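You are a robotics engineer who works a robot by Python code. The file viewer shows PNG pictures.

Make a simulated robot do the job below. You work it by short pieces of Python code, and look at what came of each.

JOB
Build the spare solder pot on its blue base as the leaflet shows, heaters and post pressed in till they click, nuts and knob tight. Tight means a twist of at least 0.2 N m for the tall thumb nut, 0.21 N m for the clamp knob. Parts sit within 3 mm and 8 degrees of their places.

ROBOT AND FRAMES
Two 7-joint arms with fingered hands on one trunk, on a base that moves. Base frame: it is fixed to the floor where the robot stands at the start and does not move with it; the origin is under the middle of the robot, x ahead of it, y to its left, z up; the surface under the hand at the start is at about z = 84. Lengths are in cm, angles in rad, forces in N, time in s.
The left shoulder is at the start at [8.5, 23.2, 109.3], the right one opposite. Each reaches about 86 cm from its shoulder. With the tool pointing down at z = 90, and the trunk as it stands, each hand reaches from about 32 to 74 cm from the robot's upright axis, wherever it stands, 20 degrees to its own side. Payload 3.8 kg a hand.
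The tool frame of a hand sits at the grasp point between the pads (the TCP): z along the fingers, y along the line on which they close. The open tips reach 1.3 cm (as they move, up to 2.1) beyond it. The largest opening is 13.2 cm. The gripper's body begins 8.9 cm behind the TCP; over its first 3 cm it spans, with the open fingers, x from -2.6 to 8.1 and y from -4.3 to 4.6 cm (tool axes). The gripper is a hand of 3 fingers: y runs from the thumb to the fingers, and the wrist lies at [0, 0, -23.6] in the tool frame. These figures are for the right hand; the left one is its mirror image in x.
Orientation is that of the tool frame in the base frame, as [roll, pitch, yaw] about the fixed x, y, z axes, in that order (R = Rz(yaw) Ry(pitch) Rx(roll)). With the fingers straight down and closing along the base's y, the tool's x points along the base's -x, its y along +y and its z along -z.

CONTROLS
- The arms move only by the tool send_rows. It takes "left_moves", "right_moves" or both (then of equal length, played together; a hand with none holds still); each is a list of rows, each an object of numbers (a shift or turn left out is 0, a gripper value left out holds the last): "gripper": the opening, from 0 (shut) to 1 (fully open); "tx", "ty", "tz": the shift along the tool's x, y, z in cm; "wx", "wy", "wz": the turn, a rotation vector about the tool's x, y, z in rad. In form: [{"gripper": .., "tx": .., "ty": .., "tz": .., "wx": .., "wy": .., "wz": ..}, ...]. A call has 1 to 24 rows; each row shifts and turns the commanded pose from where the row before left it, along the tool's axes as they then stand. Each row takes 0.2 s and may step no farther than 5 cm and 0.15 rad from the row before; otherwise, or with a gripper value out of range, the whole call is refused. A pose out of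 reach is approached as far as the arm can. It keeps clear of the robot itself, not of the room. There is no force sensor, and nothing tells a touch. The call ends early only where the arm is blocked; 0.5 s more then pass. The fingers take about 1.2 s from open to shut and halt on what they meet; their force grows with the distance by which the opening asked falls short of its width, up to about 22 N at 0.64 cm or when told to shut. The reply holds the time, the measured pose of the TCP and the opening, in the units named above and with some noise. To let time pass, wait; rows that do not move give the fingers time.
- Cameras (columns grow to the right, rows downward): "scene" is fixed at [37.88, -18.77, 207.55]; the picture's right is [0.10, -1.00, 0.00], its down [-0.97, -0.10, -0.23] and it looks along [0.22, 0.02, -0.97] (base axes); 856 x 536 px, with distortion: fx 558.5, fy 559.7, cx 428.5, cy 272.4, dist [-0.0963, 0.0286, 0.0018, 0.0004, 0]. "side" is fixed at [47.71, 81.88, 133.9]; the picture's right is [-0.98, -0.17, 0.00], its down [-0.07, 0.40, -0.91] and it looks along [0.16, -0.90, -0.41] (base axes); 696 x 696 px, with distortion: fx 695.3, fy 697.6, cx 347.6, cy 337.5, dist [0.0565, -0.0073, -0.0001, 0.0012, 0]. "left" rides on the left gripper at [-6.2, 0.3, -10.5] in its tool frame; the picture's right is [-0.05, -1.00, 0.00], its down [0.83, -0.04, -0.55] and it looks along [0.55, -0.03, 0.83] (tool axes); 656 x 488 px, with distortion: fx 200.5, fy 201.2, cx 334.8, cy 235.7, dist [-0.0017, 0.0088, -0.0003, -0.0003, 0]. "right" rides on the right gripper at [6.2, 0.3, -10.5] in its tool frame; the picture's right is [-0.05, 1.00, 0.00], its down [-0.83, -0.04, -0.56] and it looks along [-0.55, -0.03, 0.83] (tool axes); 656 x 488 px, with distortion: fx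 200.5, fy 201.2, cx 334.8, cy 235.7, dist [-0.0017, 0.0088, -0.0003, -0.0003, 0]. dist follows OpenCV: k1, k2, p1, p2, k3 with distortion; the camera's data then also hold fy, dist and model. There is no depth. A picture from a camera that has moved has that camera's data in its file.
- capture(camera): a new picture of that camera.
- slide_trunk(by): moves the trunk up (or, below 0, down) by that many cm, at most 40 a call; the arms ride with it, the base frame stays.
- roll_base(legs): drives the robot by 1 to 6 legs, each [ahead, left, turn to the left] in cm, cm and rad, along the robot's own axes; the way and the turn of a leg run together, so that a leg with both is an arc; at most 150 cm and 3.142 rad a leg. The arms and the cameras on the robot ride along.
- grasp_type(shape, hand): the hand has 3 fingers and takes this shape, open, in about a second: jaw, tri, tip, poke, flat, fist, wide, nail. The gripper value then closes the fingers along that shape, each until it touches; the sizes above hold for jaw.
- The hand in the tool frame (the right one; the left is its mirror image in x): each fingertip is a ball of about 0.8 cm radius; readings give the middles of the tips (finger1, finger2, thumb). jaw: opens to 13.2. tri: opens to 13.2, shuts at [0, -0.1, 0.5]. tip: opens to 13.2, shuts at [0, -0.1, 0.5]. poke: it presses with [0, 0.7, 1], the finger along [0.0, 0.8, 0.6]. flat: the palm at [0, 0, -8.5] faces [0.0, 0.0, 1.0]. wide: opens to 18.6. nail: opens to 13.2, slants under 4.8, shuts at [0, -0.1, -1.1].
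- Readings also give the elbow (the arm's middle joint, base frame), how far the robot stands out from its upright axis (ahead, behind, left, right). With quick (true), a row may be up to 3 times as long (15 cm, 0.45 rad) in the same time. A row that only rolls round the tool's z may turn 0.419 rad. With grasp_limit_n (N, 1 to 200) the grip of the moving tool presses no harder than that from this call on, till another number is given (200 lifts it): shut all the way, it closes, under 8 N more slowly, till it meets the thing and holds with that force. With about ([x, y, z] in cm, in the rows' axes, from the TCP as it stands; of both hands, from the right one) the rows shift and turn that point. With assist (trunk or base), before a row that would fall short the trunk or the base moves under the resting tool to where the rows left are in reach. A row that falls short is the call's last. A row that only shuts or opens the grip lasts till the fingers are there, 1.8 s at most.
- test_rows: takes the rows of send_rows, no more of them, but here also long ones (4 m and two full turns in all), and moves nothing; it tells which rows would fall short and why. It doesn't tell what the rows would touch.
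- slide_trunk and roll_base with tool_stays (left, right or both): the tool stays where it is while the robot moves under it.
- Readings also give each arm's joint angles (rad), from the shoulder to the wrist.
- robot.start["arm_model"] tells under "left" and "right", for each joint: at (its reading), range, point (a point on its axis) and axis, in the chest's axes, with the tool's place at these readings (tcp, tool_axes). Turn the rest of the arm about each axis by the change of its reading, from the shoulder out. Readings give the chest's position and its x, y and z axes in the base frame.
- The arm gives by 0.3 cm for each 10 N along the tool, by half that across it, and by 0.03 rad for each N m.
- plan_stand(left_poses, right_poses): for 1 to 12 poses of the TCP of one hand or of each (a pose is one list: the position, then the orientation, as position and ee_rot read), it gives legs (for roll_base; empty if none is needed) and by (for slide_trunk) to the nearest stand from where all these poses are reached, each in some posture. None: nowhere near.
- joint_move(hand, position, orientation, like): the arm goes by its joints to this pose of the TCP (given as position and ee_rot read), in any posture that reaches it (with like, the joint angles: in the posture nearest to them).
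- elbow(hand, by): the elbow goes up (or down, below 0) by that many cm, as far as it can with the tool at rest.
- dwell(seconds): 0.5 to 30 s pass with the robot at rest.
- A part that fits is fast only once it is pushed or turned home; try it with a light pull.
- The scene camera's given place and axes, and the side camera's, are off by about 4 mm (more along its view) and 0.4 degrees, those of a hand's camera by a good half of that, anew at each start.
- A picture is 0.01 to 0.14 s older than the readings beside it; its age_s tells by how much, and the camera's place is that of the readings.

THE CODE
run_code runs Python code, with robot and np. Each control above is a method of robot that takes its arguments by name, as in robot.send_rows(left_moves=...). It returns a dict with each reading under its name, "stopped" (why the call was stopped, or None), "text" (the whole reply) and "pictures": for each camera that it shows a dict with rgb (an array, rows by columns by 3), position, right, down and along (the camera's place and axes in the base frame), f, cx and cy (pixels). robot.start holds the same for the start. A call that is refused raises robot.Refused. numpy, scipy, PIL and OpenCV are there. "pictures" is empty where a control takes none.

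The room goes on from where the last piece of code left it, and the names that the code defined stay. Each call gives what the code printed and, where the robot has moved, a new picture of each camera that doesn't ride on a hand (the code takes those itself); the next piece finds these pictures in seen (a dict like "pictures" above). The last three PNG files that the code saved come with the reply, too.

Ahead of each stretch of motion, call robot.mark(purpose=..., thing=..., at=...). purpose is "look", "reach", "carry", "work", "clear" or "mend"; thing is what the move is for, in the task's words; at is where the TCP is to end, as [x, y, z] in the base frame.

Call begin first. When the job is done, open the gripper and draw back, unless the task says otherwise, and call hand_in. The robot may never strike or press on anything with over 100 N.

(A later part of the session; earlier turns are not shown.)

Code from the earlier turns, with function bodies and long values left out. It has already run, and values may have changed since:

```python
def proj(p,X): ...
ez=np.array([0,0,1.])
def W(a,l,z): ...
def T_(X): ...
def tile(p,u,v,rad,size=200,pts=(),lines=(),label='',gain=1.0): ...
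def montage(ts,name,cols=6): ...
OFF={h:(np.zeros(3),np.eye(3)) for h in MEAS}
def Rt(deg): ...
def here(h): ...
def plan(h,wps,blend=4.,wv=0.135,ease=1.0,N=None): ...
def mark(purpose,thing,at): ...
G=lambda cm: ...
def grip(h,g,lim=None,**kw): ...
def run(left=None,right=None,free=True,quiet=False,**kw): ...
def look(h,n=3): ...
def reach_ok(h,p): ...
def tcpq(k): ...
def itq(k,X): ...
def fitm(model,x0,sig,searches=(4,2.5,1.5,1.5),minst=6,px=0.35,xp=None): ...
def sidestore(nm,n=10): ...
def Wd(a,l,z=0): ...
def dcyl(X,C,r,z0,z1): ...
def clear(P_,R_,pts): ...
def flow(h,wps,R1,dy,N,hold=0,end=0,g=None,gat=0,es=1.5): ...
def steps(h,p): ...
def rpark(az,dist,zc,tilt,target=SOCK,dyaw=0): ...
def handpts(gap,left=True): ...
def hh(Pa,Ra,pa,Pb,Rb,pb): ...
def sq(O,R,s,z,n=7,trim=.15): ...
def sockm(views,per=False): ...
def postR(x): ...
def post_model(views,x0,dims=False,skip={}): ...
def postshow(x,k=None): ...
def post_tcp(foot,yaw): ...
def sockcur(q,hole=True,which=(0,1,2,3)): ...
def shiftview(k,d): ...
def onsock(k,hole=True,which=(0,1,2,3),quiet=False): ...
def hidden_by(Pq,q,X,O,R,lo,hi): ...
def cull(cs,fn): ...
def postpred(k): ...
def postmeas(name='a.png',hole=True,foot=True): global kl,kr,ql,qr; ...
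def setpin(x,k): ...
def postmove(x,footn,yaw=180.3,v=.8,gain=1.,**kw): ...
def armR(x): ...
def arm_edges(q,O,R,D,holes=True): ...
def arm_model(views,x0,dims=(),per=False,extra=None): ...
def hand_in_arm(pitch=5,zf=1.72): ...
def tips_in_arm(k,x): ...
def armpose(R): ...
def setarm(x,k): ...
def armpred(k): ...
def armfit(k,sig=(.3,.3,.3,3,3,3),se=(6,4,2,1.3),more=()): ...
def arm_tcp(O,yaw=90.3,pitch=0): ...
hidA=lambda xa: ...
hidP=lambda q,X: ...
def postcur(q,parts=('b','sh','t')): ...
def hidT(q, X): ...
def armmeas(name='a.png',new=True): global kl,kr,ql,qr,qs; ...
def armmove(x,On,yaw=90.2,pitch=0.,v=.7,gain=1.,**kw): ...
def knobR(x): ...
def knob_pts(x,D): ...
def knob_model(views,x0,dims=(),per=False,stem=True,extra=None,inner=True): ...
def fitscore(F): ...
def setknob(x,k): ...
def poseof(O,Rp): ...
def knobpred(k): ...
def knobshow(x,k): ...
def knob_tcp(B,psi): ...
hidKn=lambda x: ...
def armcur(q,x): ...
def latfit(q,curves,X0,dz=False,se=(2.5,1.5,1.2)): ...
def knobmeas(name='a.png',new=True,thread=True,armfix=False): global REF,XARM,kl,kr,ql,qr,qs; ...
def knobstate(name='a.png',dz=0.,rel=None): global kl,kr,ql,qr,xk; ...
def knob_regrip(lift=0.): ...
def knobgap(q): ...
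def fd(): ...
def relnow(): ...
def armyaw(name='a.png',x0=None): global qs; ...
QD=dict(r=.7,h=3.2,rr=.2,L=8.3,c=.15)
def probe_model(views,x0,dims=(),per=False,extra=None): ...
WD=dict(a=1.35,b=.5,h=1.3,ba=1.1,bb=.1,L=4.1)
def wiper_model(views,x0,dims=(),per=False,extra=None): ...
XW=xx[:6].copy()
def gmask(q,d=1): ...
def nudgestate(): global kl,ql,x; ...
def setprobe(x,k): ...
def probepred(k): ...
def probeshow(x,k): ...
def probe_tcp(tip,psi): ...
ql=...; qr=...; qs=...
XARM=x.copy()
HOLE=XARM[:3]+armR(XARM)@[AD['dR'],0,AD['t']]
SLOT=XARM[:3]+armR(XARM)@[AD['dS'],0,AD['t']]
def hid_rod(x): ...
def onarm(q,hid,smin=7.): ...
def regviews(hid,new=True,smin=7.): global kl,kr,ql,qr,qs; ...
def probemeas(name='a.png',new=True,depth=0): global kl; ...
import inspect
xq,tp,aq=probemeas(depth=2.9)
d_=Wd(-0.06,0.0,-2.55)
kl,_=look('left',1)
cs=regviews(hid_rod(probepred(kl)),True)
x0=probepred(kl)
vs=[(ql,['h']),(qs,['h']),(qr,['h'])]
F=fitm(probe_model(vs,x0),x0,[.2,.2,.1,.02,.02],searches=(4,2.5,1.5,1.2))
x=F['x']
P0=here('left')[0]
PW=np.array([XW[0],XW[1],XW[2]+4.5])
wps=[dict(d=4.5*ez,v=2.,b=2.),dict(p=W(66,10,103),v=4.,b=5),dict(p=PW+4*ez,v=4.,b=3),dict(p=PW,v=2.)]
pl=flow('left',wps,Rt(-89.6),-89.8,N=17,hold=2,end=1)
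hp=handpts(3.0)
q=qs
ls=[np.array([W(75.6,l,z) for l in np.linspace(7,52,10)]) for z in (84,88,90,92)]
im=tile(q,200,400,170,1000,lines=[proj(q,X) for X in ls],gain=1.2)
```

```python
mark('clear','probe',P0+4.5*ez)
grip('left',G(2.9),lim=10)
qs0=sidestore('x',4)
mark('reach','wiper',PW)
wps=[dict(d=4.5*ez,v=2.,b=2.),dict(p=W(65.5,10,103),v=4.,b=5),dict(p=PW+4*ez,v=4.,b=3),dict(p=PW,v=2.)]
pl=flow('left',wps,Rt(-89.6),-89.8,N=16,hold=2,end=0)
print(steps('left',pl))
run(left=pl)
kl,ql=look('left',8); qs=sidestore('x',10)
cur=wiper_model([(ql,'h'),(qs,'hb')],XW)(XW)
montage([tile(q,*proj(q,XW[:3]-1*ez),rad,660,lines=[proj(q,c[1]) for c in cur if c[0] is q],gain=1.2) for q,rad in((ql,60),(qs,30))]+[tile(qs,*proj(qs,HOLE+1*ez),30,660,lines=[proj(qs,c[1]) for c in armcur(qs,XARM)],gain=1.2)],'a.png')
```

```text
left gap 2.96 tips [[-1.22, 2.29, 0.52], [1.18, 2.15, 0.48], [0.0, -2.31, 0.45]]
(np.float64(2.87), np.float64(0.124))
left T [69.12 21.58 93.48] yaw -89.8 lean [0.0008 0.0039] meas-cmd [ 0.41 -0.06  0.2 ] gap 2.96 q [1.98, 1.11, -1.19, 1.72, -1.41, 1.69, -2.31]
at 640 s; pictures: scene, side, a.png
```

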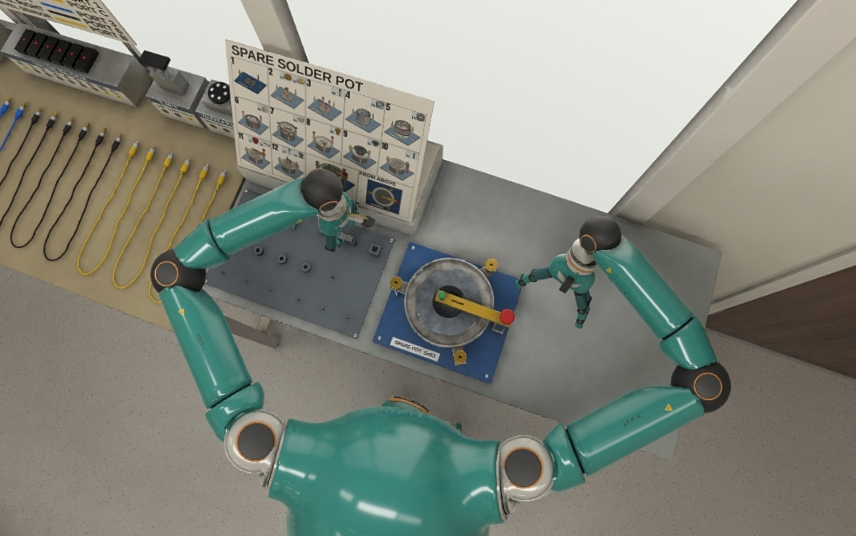

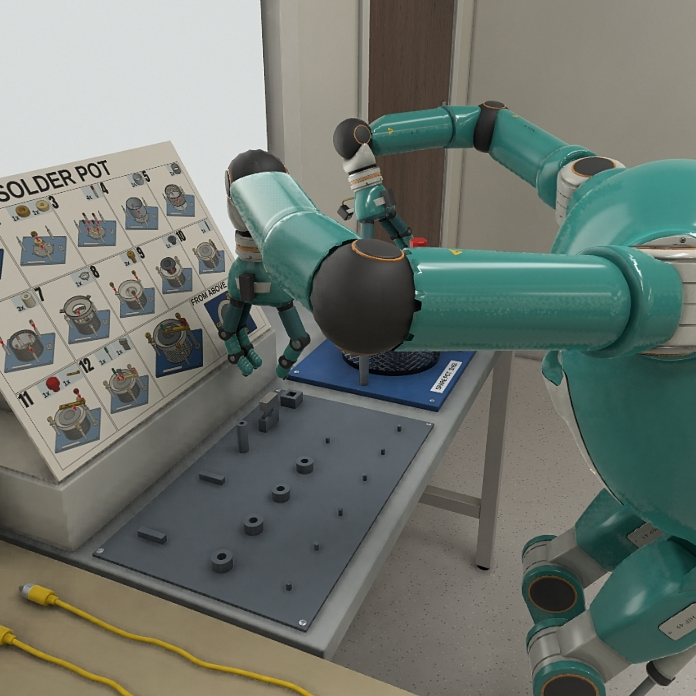

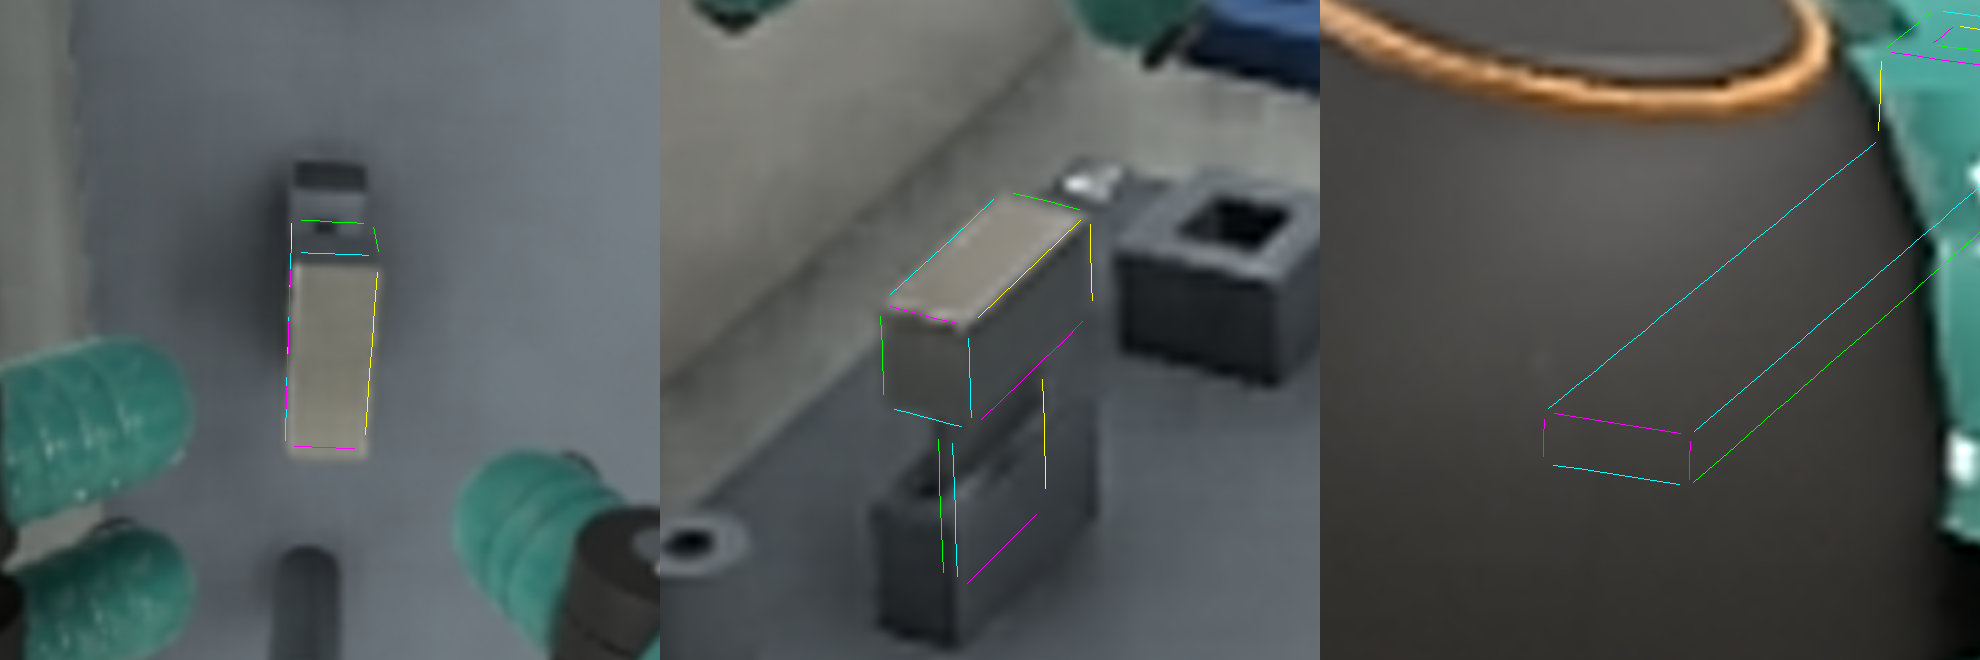

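```python
F=fitm(wiper_model([(ql,'h'),(qs,'h')],XW),XW,[.3,.3,.2,3,.02,.02],searches=(4,2.5,1.5,1.2)); print(np.round(T_(F['x'][:3]),2),np.round(F['x'][3:],3),F['rms'],np.round(itq(kl,F['x'][:3]),2))
xw=F['x']
F1=fitm(wiper_model([(ql,'h')],xw),xw,[.3,.3,.05,3,.01,.01],searches=(4,2.5,1.5,1.2)); print(np.round(T_(F1['x'][:3]),2),np.round(F1['x'][3:],3),F1['rms'],np.round(itq(kl,F1['x'][:3]),2))
kr,qr=look('right',8)
x0=np.r_[HOLE+QD['h']*ez,0,0]
d,cs,_=onarm(gmask(qr),hid_rod(x0)); qr=gmask(shiftview(kr,-d))
Fp=fitm(probe_model([(qr,['h'])],x0),x0,[.05,.05,.2,.02,.02],searches=(4,2.5,1.5,1.2)); print(np.round(T_(d),2),np.round(T_(Fp['x'][:3]-x0[:3]),2),Fp['x'][3:])
montage([tile(q,*proj(q,XW[:3]-1*ez),rad,660,lines=[proj(q,c[1]) for c in FF['cur'] if c[0] is q],gain=1.2) for q,rad,FF in((ql,40,F1),(qs,24,F))]+[tile(qr,*proj(qr,HOLE+.5*ez),50,660,lines=[proj(qr,c[1]) for c in Fp['cur']+cs],gain=1.2)],'a.png')
```

```text
[68.99 21.69 88.77] [ 9.0569e+01 -3.5000e-02  1.3000e-02] [(6, 0.1), (6, 0.28), (6, 0.18), (6, 0.07), (6, 0.07), (6, 0.07), (6, 0.23), (5, 0.16), (6, 0.08), (6, 0.07), (4, 0.36), (6, 0.11), (6, 0.15), (4, 0.52), (6, 0.11), (6, 0.38), (6, 0.28), (3, 0.15)] [ 0.09 -0.14  4.72]
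[69.   21.69 88.78] [ 9.0565e+01 -3.6000e-02  1.2000e-02] [(6, 0.05), (6, 0.2), (6, 0.25), (5, 0.08), (6, 0.07), (6, 0.04), (6, 0.15), (5, 0.19), (6, 0.04)] [ 0.09 -0.13  4.71]
[-0.05 -0.04  0.03] [ 0.   -0.    0.05] [-0.00179037  0.00840749]
at 640 s; pictures: a.png
```

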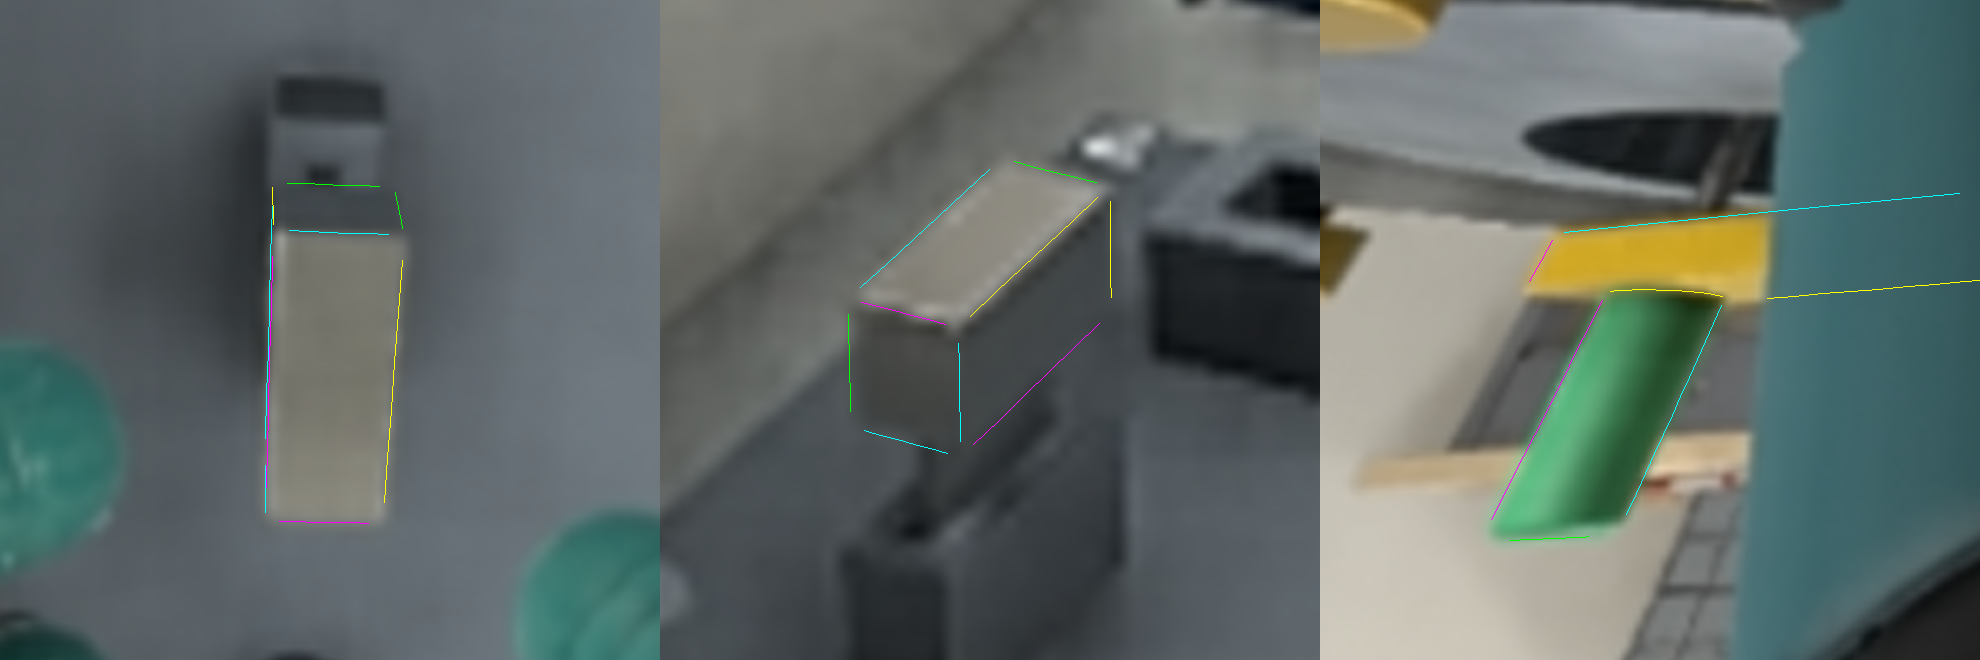

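```python
xw=F1['x']; P_,R_=tcpq(kl)
Q=Rt(-89.5)@R_.T
d=(xw[:3]-Rt(-89.5)@np.array([0,-0.05,0.0]))-P_; print(np.round(T_(d),2))
mark('reach','wiper',here('left')[0]+d)
run(left=plan('left',[dict(d=d*[1,1,.6],R=Q@here('left')[1],v=1.6,b=.5),dict(d=d*[0,0,.4],v=1.0)],ease=1.))
kl,ql=look('left',8); qs=sidestore('x',10)
F=fitm(wiper_model([(ql,'h')],xw),xw,[.3,.3,.2,3,.01,.01],searches=(6,4,2.5,1.5,1.2)); print(np.round(T_(F['x'][:3]),2),np.round(F['x'][3:],3),F['rms'],np.round(itq(kl,F['x'][:3]),2))
montage([tile(ql,*proj(ql,XW[:3]-1*ez),80,660,lines=[proj(ql,c[1]) for c in F['cur']],gain=1.2),tile(qs,*proj(qs,XW[:3]+1*ez),60,660,gain=1.2)],'a.png')
```

```text
[-0.08  0.11 -4.71]
left T [69.15 21.69 88.65] yaw -89.6 lean [0.0006 0.0021] meas-cmd [ 0.52 -0.05  0.07] gap 2.96 q [1.9, 1.1, -1.22, 1.75, -1.48, 1.61, -2.3]
[69.03 21.7  88.67] [ 9.0604e+01 -3.4000e-02  6.0000e-03] [(6, 0.3), (6, 0.27), (6, 0.06), (3, 0.1), (6, 0.04), (6, 0.13), (6, 0.24), (0, 0), (6, 0.24)] [ 0.01 -0.12 -0.02]
at 642 s; pictures: scene, side, a.png
```

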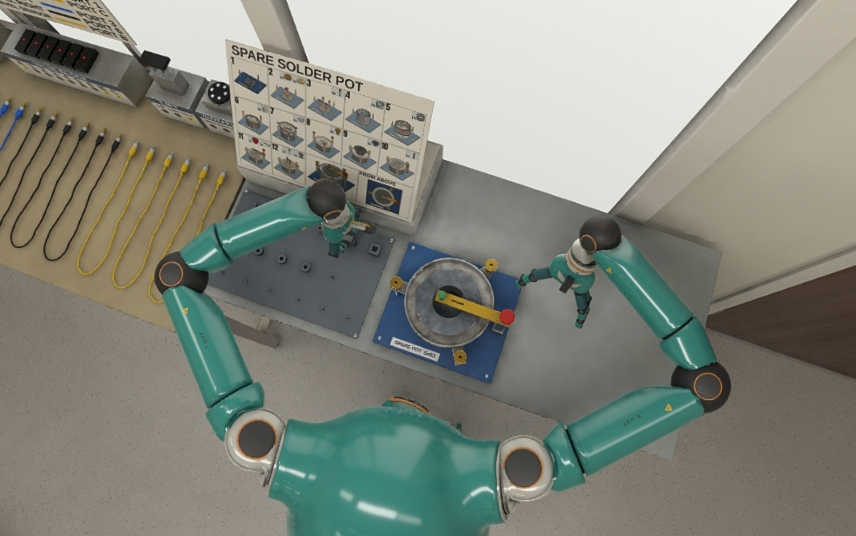

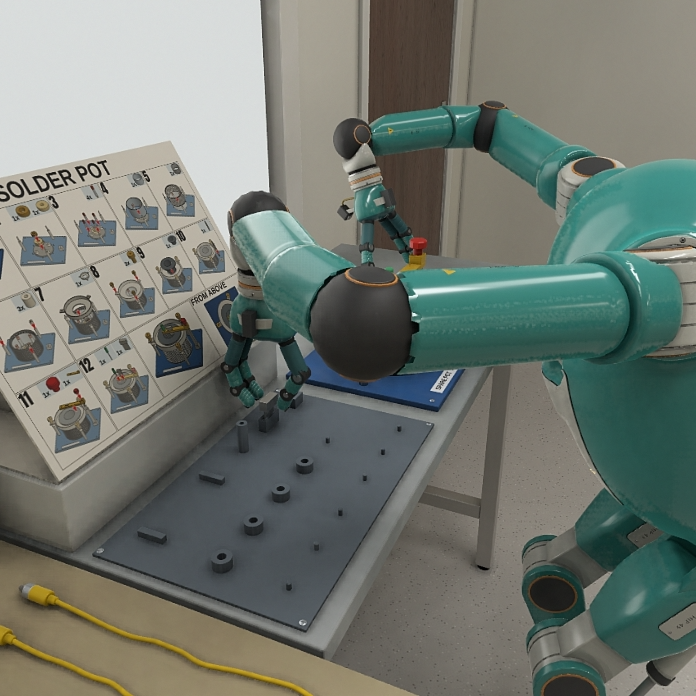

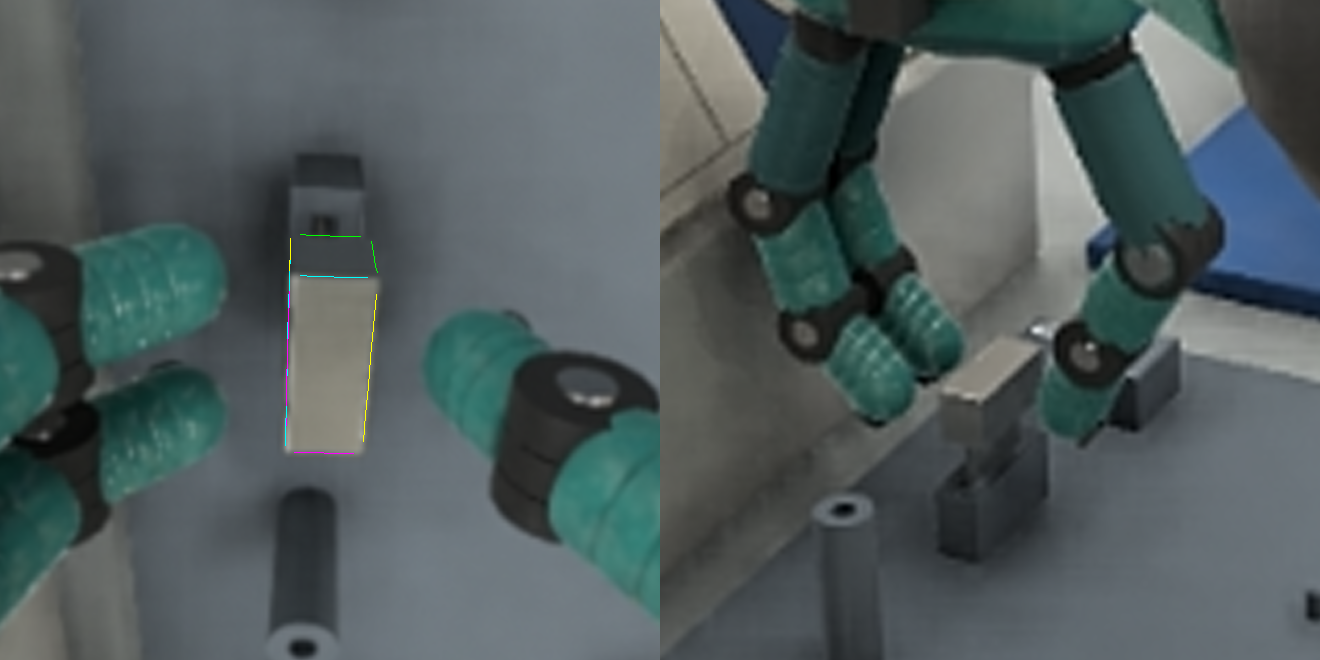

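```python
xw=F['x']
grip('left',0,lim=12)
kl,ql=look('left',6)
F=fitm(wiper_model([(ql,'h')],xw),xw,[.3,.3,.2,3,.03,.03],searches=(6,4,2.5,1.5,1.2)); print(np.round(T_(F['x'][:3]),2),np.round(F['x'][3:],3),F['rms'],np.round(itq(kl,F['x'][:3]),2))
qs=sidestore('x',6)
montage([tile(ql,*proj(ql,XW[:3]-1*ez),60,660,lines=[proj(ql,c[1]) for c in F['cur']],gain=1.2),tile(qs,*proj(qs,XW[:3]),35,660,gain=1.2)],'a.png')
```

```text
left gap 0.97 tips [[-1.21, 1.33, 0.44], [1.24, 1.32, 0.49], [-0.04, -1.12, 0.17]]
[69.26 21.71 88.7 ] [ 9.023e+01 -3.700e-02  5.000e-03] [(1, 0.31), (1, 0.02), (2, 0.3), (5, 0.06), (5, 0.09), (6, 0.14), (0, 0), (6, 0.41), (0, 0)] [ 0.    0.09 -0.06]
at 643 s; pictures: scene, side, a.png
```

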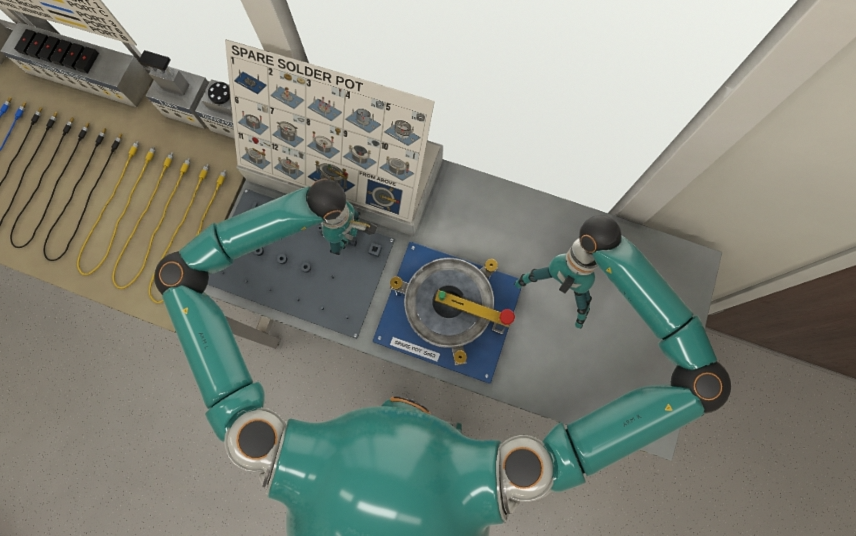

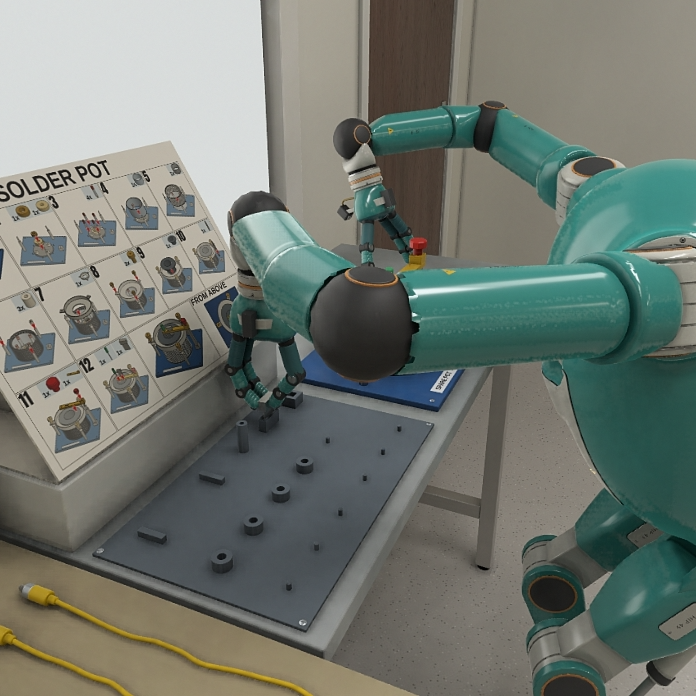

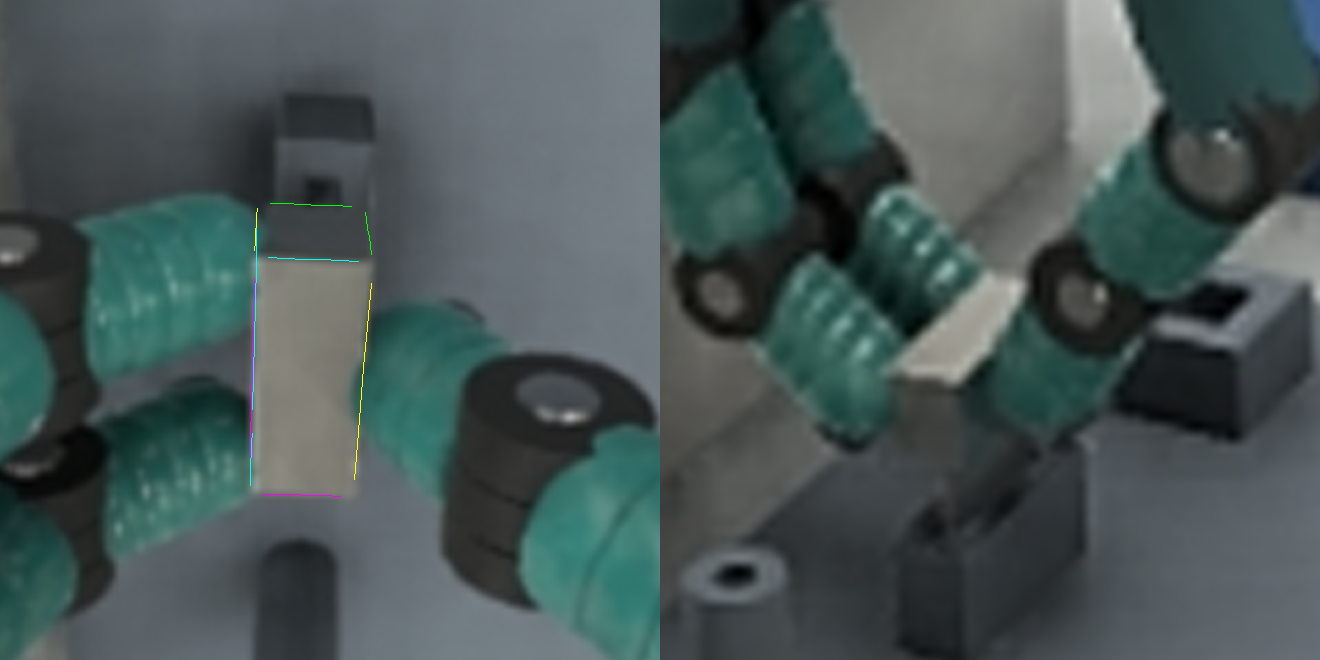

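```python
xw=F['x']; WIN=dict(O=itq(kl,xw[:3]),R=tcpq(kl)[1].T@postR(xw))
mark('carry','wiper',here('left')[0]+6*ez)
run(left=plan('left',[dict(d=Wd(0,0,2.4),v=.8,b=.5),dict(d=3.6*ez,v=2.)],ease=1.))
kl,ql=look('left',8); qs=sidestore('x',12)
def wpred(k):
    P_,R_=tcpq(k); return poseof(P_+R_@WIN['O'],R_@WIN['R'])
x0=wpred(kl); cur=wiper_model([(ql,'hb'),(qs,'hb')],x0)(x0)
montage([tile(q,*proj(q,x0[:3]-2*ez),rad,660,lines=ls,gain=1.3) for q,rad,ls in((ql,45,[]),(qs,30,[]),(qs,30,[proj(qs,c[1]) for c in cur if c[0] is qs]))],'a.png')
```

```text
left T [69.16 21.72 94.71] yaw -89.6 lean [0.0008 0.0022] meas-cmd [ 0.53 -0.02  0.14] gap 0.97 q [1.99, 1.11, -1.16, 1.71, -1.4, 1.72, -2.31]
at 645 s; pictures: scene, side, a.png
```

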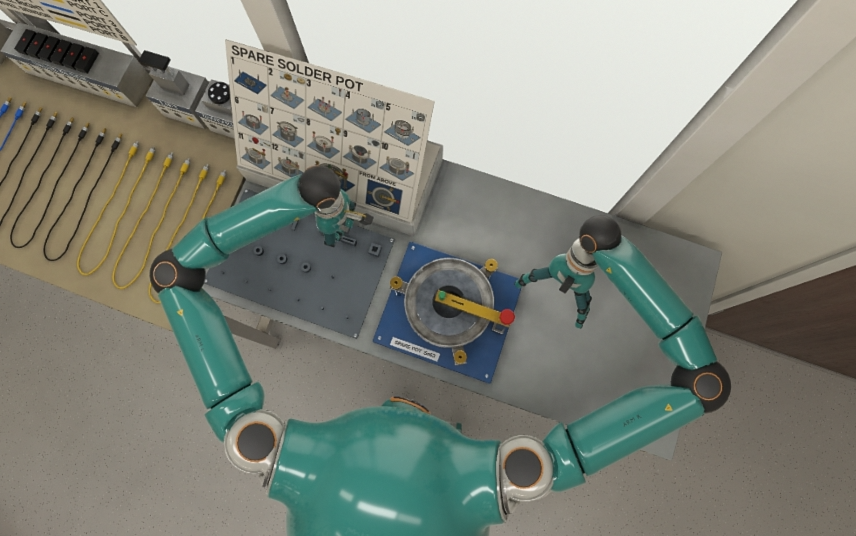

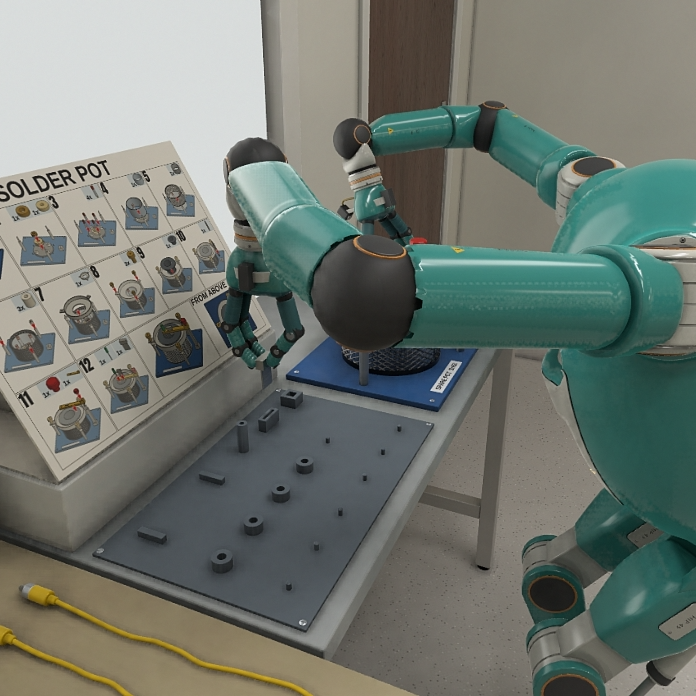

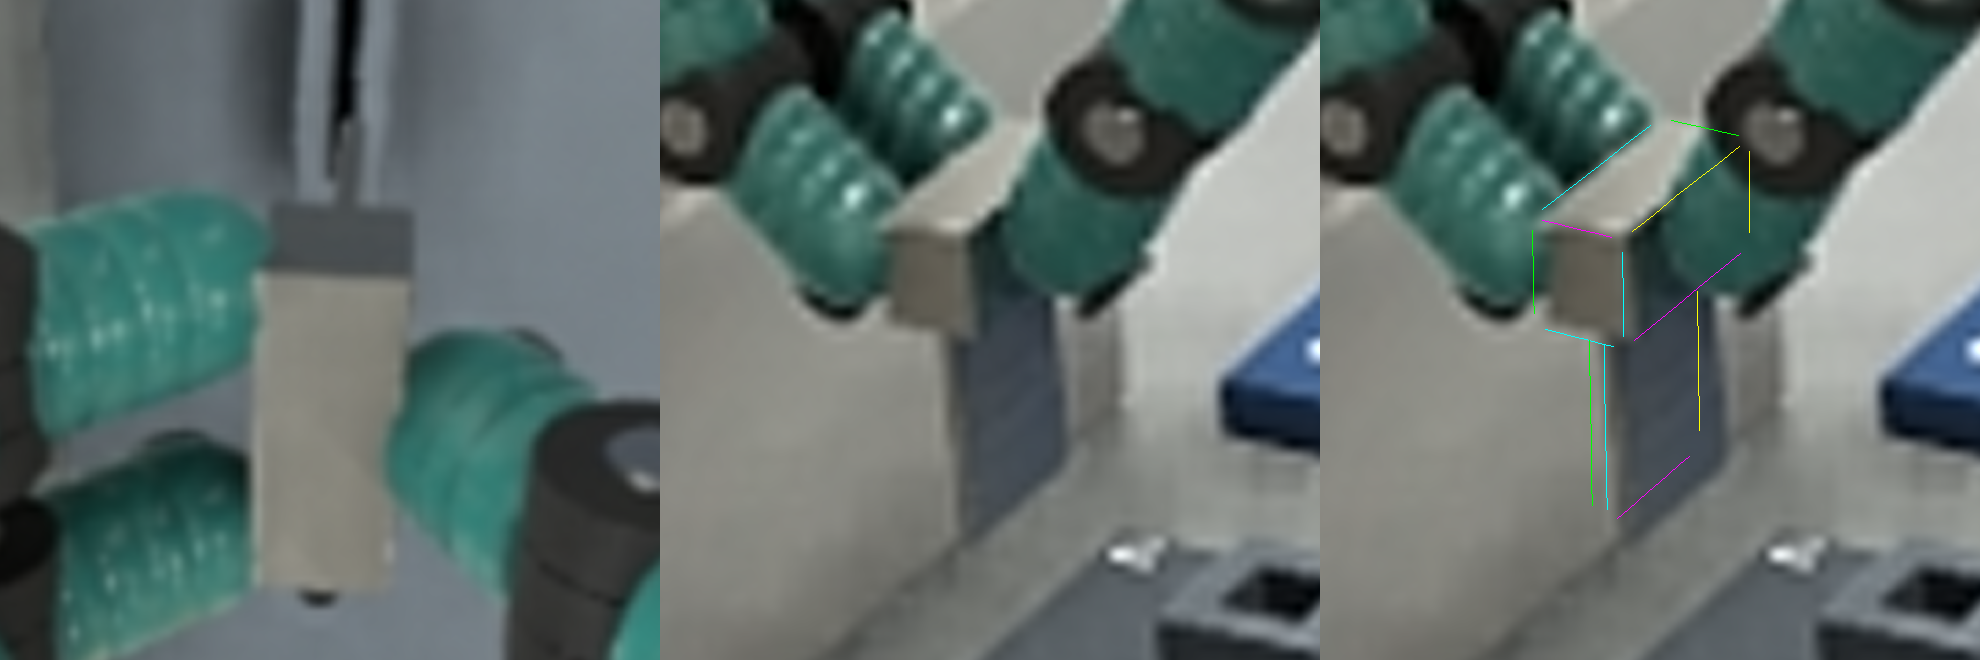

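```python
x0=wpred(kl); u=np.r_[Wd(0.03,0,0)[:2]]
x1=x0.copy(); x1[4:6]=u; x1[:3]+=Wd(-.05,0,0)
WD.update(L=4.4,ba=1.15)
dims=('ba','bb','L')
X0=np.r_[x1,[WD[d] for d in dims],np.zeros(6)]
sig=np.r_[.3,.3,.2,3,.06,.04,.15,.04,.3,[.001]*3,[.15]*3]
Fw=fitm(wiper_model([(ql,'hb'),(qs,'hb')],X0,dims,per=True),X0,sig,searches=(3,2.5,1.5,1.2))
Fw=fitm(wiper_model([(ql,'hb'),(qs,'hb')],Fw['x'],dims,per=True),Fw['x'],sig,searches=(2.5,1.5,1.2),xp=X0); x=Fw['x']
print(np.round(T_(x[:3]),2),np.round(x[3],2),np.round(T_(np.r_[x[4:6],0]),3),np.round(x[6:9],3),np.round(T_(x[12:15]),2),np.round(Fw['sd'],3)); print(Fw['rms'])
montage([tile(q,*proj(q,x0[:3]-2*ez),rad,900,lines=[proj(q,c[1]) for c in Fw['cur'] if c[0] is q],gain=1.3) for q,rad in((ql,40),(qs,24))],'a.png')
```

```text
[69.25 21.75 94.71] 90.58 [ 0.061 -0.014  0.   ] [1.281 0.009 4.377] [ 0.01 -0.07  0.12] [0.018 0.024 0.048 0.68  0.005 0.007 0.033 0.011 0.042 0.001 0.001 0.001
 0.047 0.131 0.083]
[(1, 0.19), (1, 0.53), (6, 0.11), (5, 0.2), (5, 0.18), (0, 0), (6, 0.14), (3, 0.2), (7, 0.76), (7, 0.5), (0, 0), (1, 0.08), (0, 0), (5, 0.22), (6, 0.22), (5, 0.64), (2, 0.52), (1, 0.27), (4, 0.22), (8, 0.05), (6, 0.1), (7, 0.19), (7, 0.15)]
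at 645 s; pictures: a.png
```

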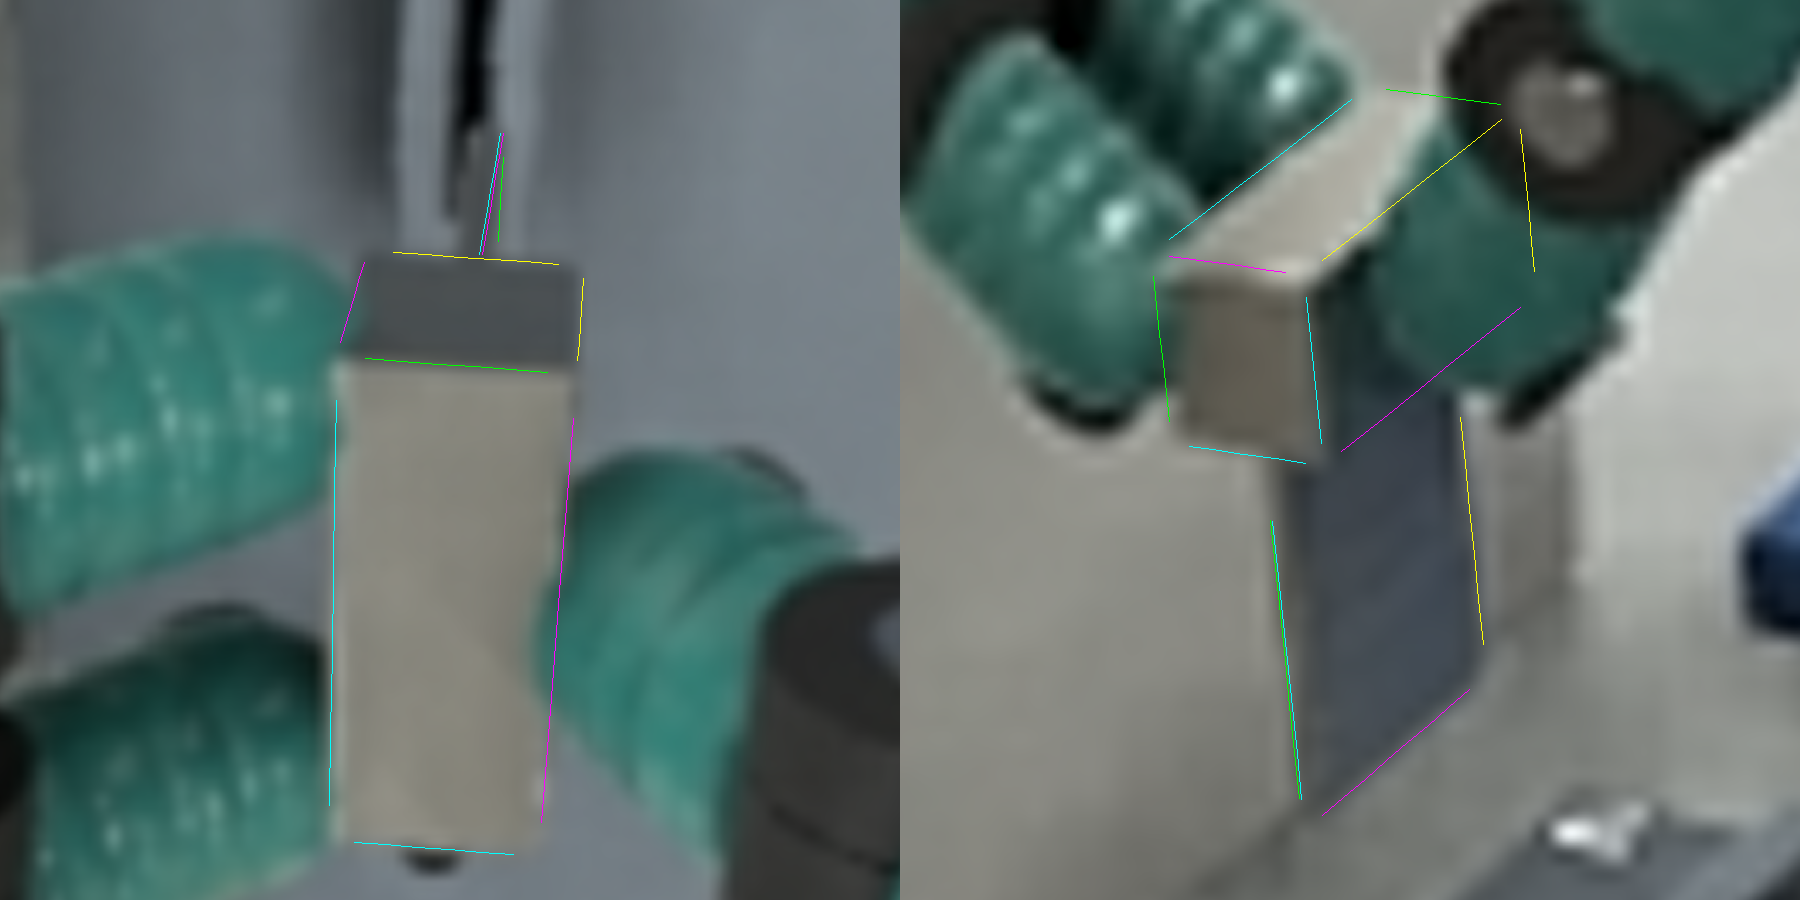

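```python
X0=np.r_[x[:6],1.15,.11,4.38,np.zeros(3),x[12:15]]; X0[4:6]=Wd(.045,-.005,0)[:2]
sig=np.r_[.3,.3,.2,3,.06,.04,.1,.01,.3,[.001]*3,[.15]*3]
Fw=fitm(wiper_model([(ql,'hb'),(qs,'hb')],X0,dims,per=True),X0,sig,searches=(1.5,1.0,1.0,.8)); x=Fw['x']
print(np.round(T_(x[:3]),2),np.round(x[3],2),np.round(T_(np.r_[x[4:6],0]),3),np.round(x[6:9],3),np.round(T_(x[12:15]),2),np.round(Fw['sd'],3)); print(Fw['rms'])
def stretch(q,X,rad):
    q=dict(q); u,v=proj(q,X); a=np.asarray(q['rgb'],float); s=a[int(v-rad):int(v+rad),int(u-rad):int(u+rad)]; lo,hi=np.percentile(s,1),np.percentile(s,99); q['rgb']=np.clip((a-lo)/(hi-lo)*255,0,255); return q
Xb=x[:3]-3.4*postR(x)[:,2]
ts=[]
for q,rad,X in((ql,12,Xb-.9*postR(x)[:,0]),(qs,18,Xb)):
    s=stretch(q,X,rad)
    ts+=[tile(s,*proj(q,X),rad,500,gain=1.),tile(s,*proj(q,X),rad,500,lines=[proj(q,c[1]) for c in Fw['cur'] if c[0] is q],gain=1.)]
montage(ts,'a.png')
```

```text
[69.26 21.75 94.72] 90.37 [ 0.034 -0.006  0.   ] [1.131 0.11  4.331] [-0.03 -0.1   0.1 ] [0.017 0.024 0.047 0.649 0.004 0.007 0.034 0.007 0.045 0.001 0.001 0.001
 0.047 0.131 0.082]
[(1, 0.14), (1, 0.59), (6, 0.09), (5, 0.1), (5, 0.21), (0, 0), (6, 0.1), (3, 0.06), (5, 0.06), (6, 0.14), (0, 0), (2, 0.3), (0, 0), (3, 0.17), (6, 0.22), (5, 0.47), (2, 0.56), (1, 0.06), (4, 0.08), (8, 0.03), (6, 0.16), (7, 0.15), (1, 0.74)]
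at 645 s; pictures: a.png
```

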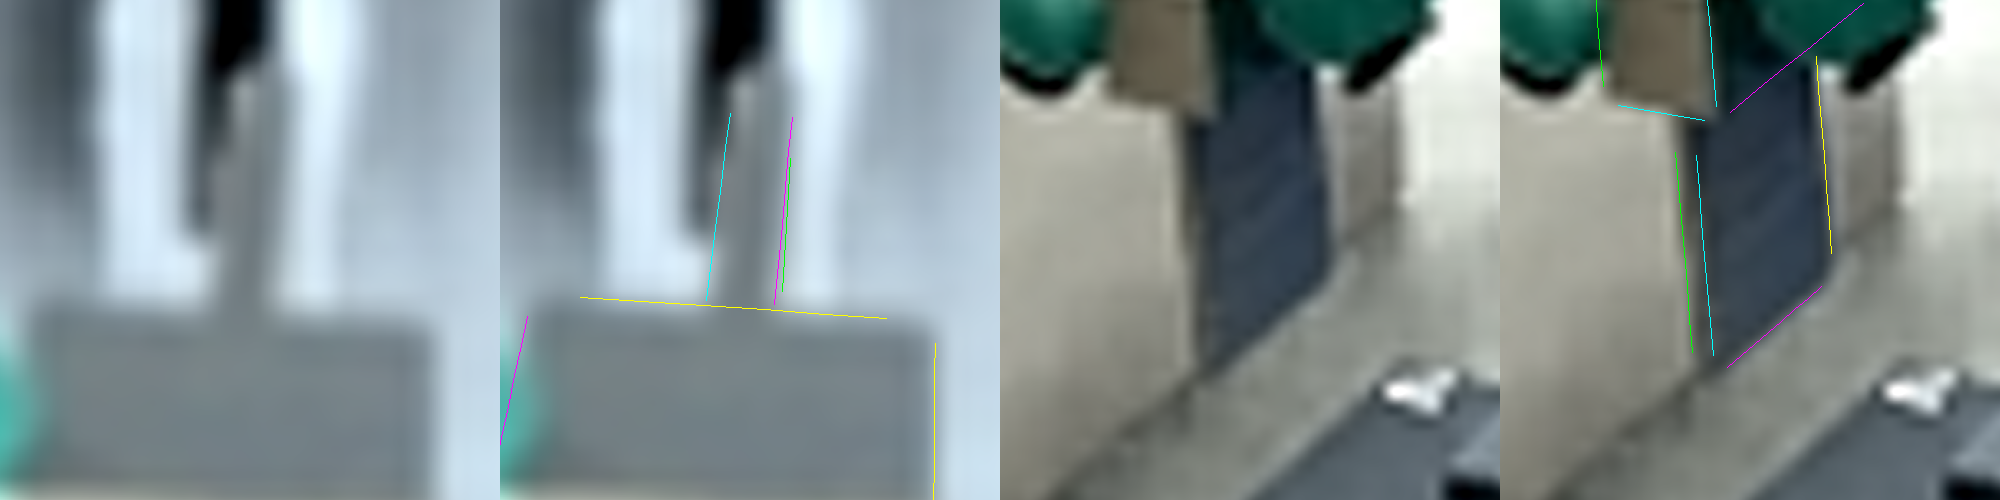

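```python
WD.update(ba=1.16,bb=.105,L=4.39)
def setw(x,k):
    WIN.update(O=itq(k,x[:3]),R=tcpq(k)[1].T@postR(x))
setw(x[:6],kl); print(np.round(WIN['O'],2))
RWT=postR(np.r_[0,0,0,89.15,0,0])
def wiper_tcp(bottom):
    Rh=RWT@WIN['R'].T; return bottom+WD['L']*ez-Rh@WIN['O'],Rh
Pt,Rh=wiper_tcp(SLOT+0.9*ez); print(np.round(T_(Pt),2))
wps=[dict(p=W(68,19,103),v=4.,b=5),dict(p=W(64,2,106.8),R=Rh,v=4.,b=4),dict(p=Pt+4.3*ez,v=3.,b=2.),dict(p=Pt,v=1.3)]
pl=plan('left',wps,ease=1.5); print(len(pl),steps('left',pl),reach_ok('left',pl))
hp=handpts(1.0)
bl=np.array([[s*1.16,0,-4.39] for s in(-1,0,1)])
for P_,R_,g in pl: 
    P_=P_+OFF['left'][0]; R_=OFF['left'][1]@R_; X=P_+hp[:,:3]@R_.T; B=P_+R_@WIN['O']+bl@(R_@WIN['R']).T
    c=clear(P_,R_,hp)
    print(np.round(T_(P_),1),c['stand'],c['nuts'],'knob %.1f'%(dcyl(X,W(61.71,-16.97,0),1.6,90,100.8)-hp[:,3]).min(),'probe %.1f'%(dcyl(X,HOLE,.7,90,99.9)-hp[:,3]).min(),'blade-probe %.1f'%dcyl(B,HOLE,.7,90,99.9).min(),'blade-nut %.1f'%dcyl(B,W(61.7,6.37,0),1.3,85,96.2).min())
```

```text
[ 0.03  0.09 -0.01]
[ 61.8   -6.87 102.16]
14 (np.float64(3.92), np.float64(0.01)) True
[69.  21.3 95.9] 0.5 11.4 knob 29.3 probe 17.5 blade-probe 24.1 blade-nut 14.3
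[68.5 20.1 99.6] 1.0 12.9 knob 28.8 probe 17.7 blade-probe 22.7 blade-nut 13.0
[ 67.7  17.7 102.6] 1.8 11.6 knob 27.4 probe 17.4 blade-probe 20.2 blade-nut 10.7
[ 66.9  14.2 104.1] 2.7 9.7 knob 24.9 probe 16.1 blade-probe 16.6 blade-nut 8.0
[ 66.   10.5 104.9] 3.6 8.2 knob 22.1 probe 13.1 blade-probe 12.8 blade-nut 5.8
[ 65.1   6.7 105.7] 4.5 8.3 knob 19.7 probe 10.0 blade-probe 9.1 blade-nut 5.6
[ 64.2   3.  106.4] 5.7 9.2 knob 17.5 probe 7.5 blade-probe 5.6 blade-nut 6.2
[ 6.350e+01 -1.000e-01  1.067e+02] 7.8 10.3 knob 14.5 probe 6.0 blade-probe 3.2 blade-nut 7.5
[ 62.8  -3.  106.6] 10.2 11.5 knob 11.8 probe 5.4 blade-probe 2.4 blade-nut 9.2
[ 62.1  -5.8 106.4] 12.8 11.6 knob 9.1 probe 5.3 blade-probe 2.1 blade-nut 11.3
[ 61.8  -6.8 105.1] 13.8 10.6 knob 7.6 probe 4.3 blade-probe 1.6 blade-nut 11.6
[ 61.8  -6.9 103.9] 13.8 9.7 knob 7.0 probe 3.1 blade-probe 1.5 blade-nut 11.2
[ 61.8  -6.9 102.6] 13.8 8.9 knob 6.7 probe 2.0 blade-probe 1.5 blade-nut 10.9
[ 61.8  -6.9 102.2] 13.8 8.6 knob 6.6 probe 1.7 blade-probe 1.5 blade-nut 10.9
at 645 s; pictures: scene, side
```

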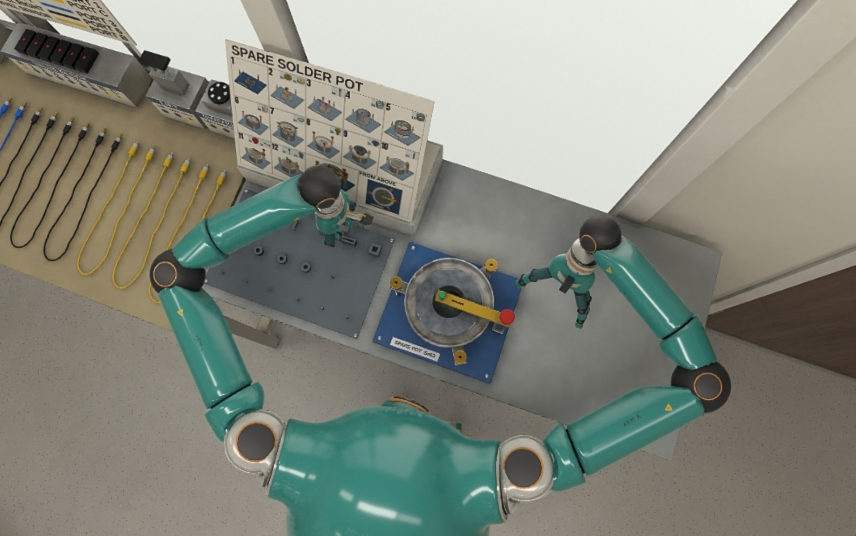

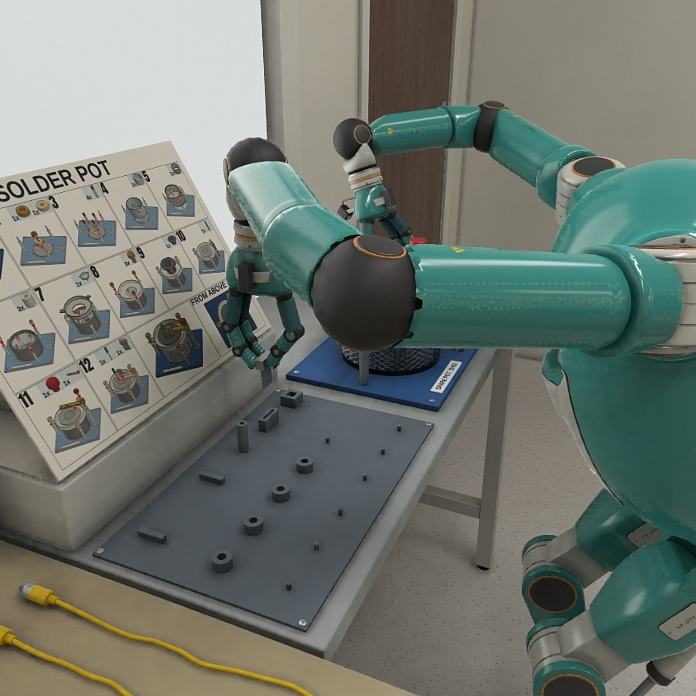

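```python
Pt=Pt+Wd(0.15,0,0.1)
wps=[dict(p=W(68,19,103),v=4.,b=5),dict(p=W(64,2,107.),R=Rh,v=4.,b=4),dict(p=Pt+4.6*ez,v=2.6,b=2.),dict(p=Pt,v=1.3)]
mark('carry','wiper',Pt)
run(left=plan('left',wps,ease=1.5))
XP=np.r_[HOLE+QD['h']*ez,0,0]
def hid_w(x):
    R=postR(x); hr=hid_rod(XP)
    return lambda q,X:hr(q,X)|hidden_by(None,q,X,x[:3],R,(-1.6,-.7,-1.5),(1.6,.7,.1))|hidden_by(None,q,X,x[:3],R,(-1.28,-.22,-WD['L']-.1),(1.28,.22,0))
kl,_=look('left',1)
cs=regviews(hid_w(wpred(kl)),True,smin=3.); x0=wpred(kl)
cur=wiper_model([(ql,'hb'),(qs,'hb'),(qr,'hb')],x0)(x0)
montage([tile(q,*proj(q,SLOT+dz*ez),rad,660,lines=[proj(q,X) for X in c]+[proj(q,cc[1]) for cc in cur if cc[0] is q],gain=1.2) for q,c,rad,dz in zip((ql,qs,qr),cs,(50,34,55),(2.,2.,2.))],'a.png')
```

```text
left T [ 61.72  -7.03 102.18] yaw -90.6 lean [ 0.0384 -0.012 ] meas-cmd [ 0.3  -0.18  0.06] gap 0.85 q [2.42, 0.53, -1.24, 1.65, -1.2, 1.65, -1.71]
left [-0.05 -0.06  0.15] n 33; side [-0.03 -0.02 -0.  ] n 66; right [-0.05 -0.04  0.02] n 12;
at 648 s; pictures: scene, side, a.png
```

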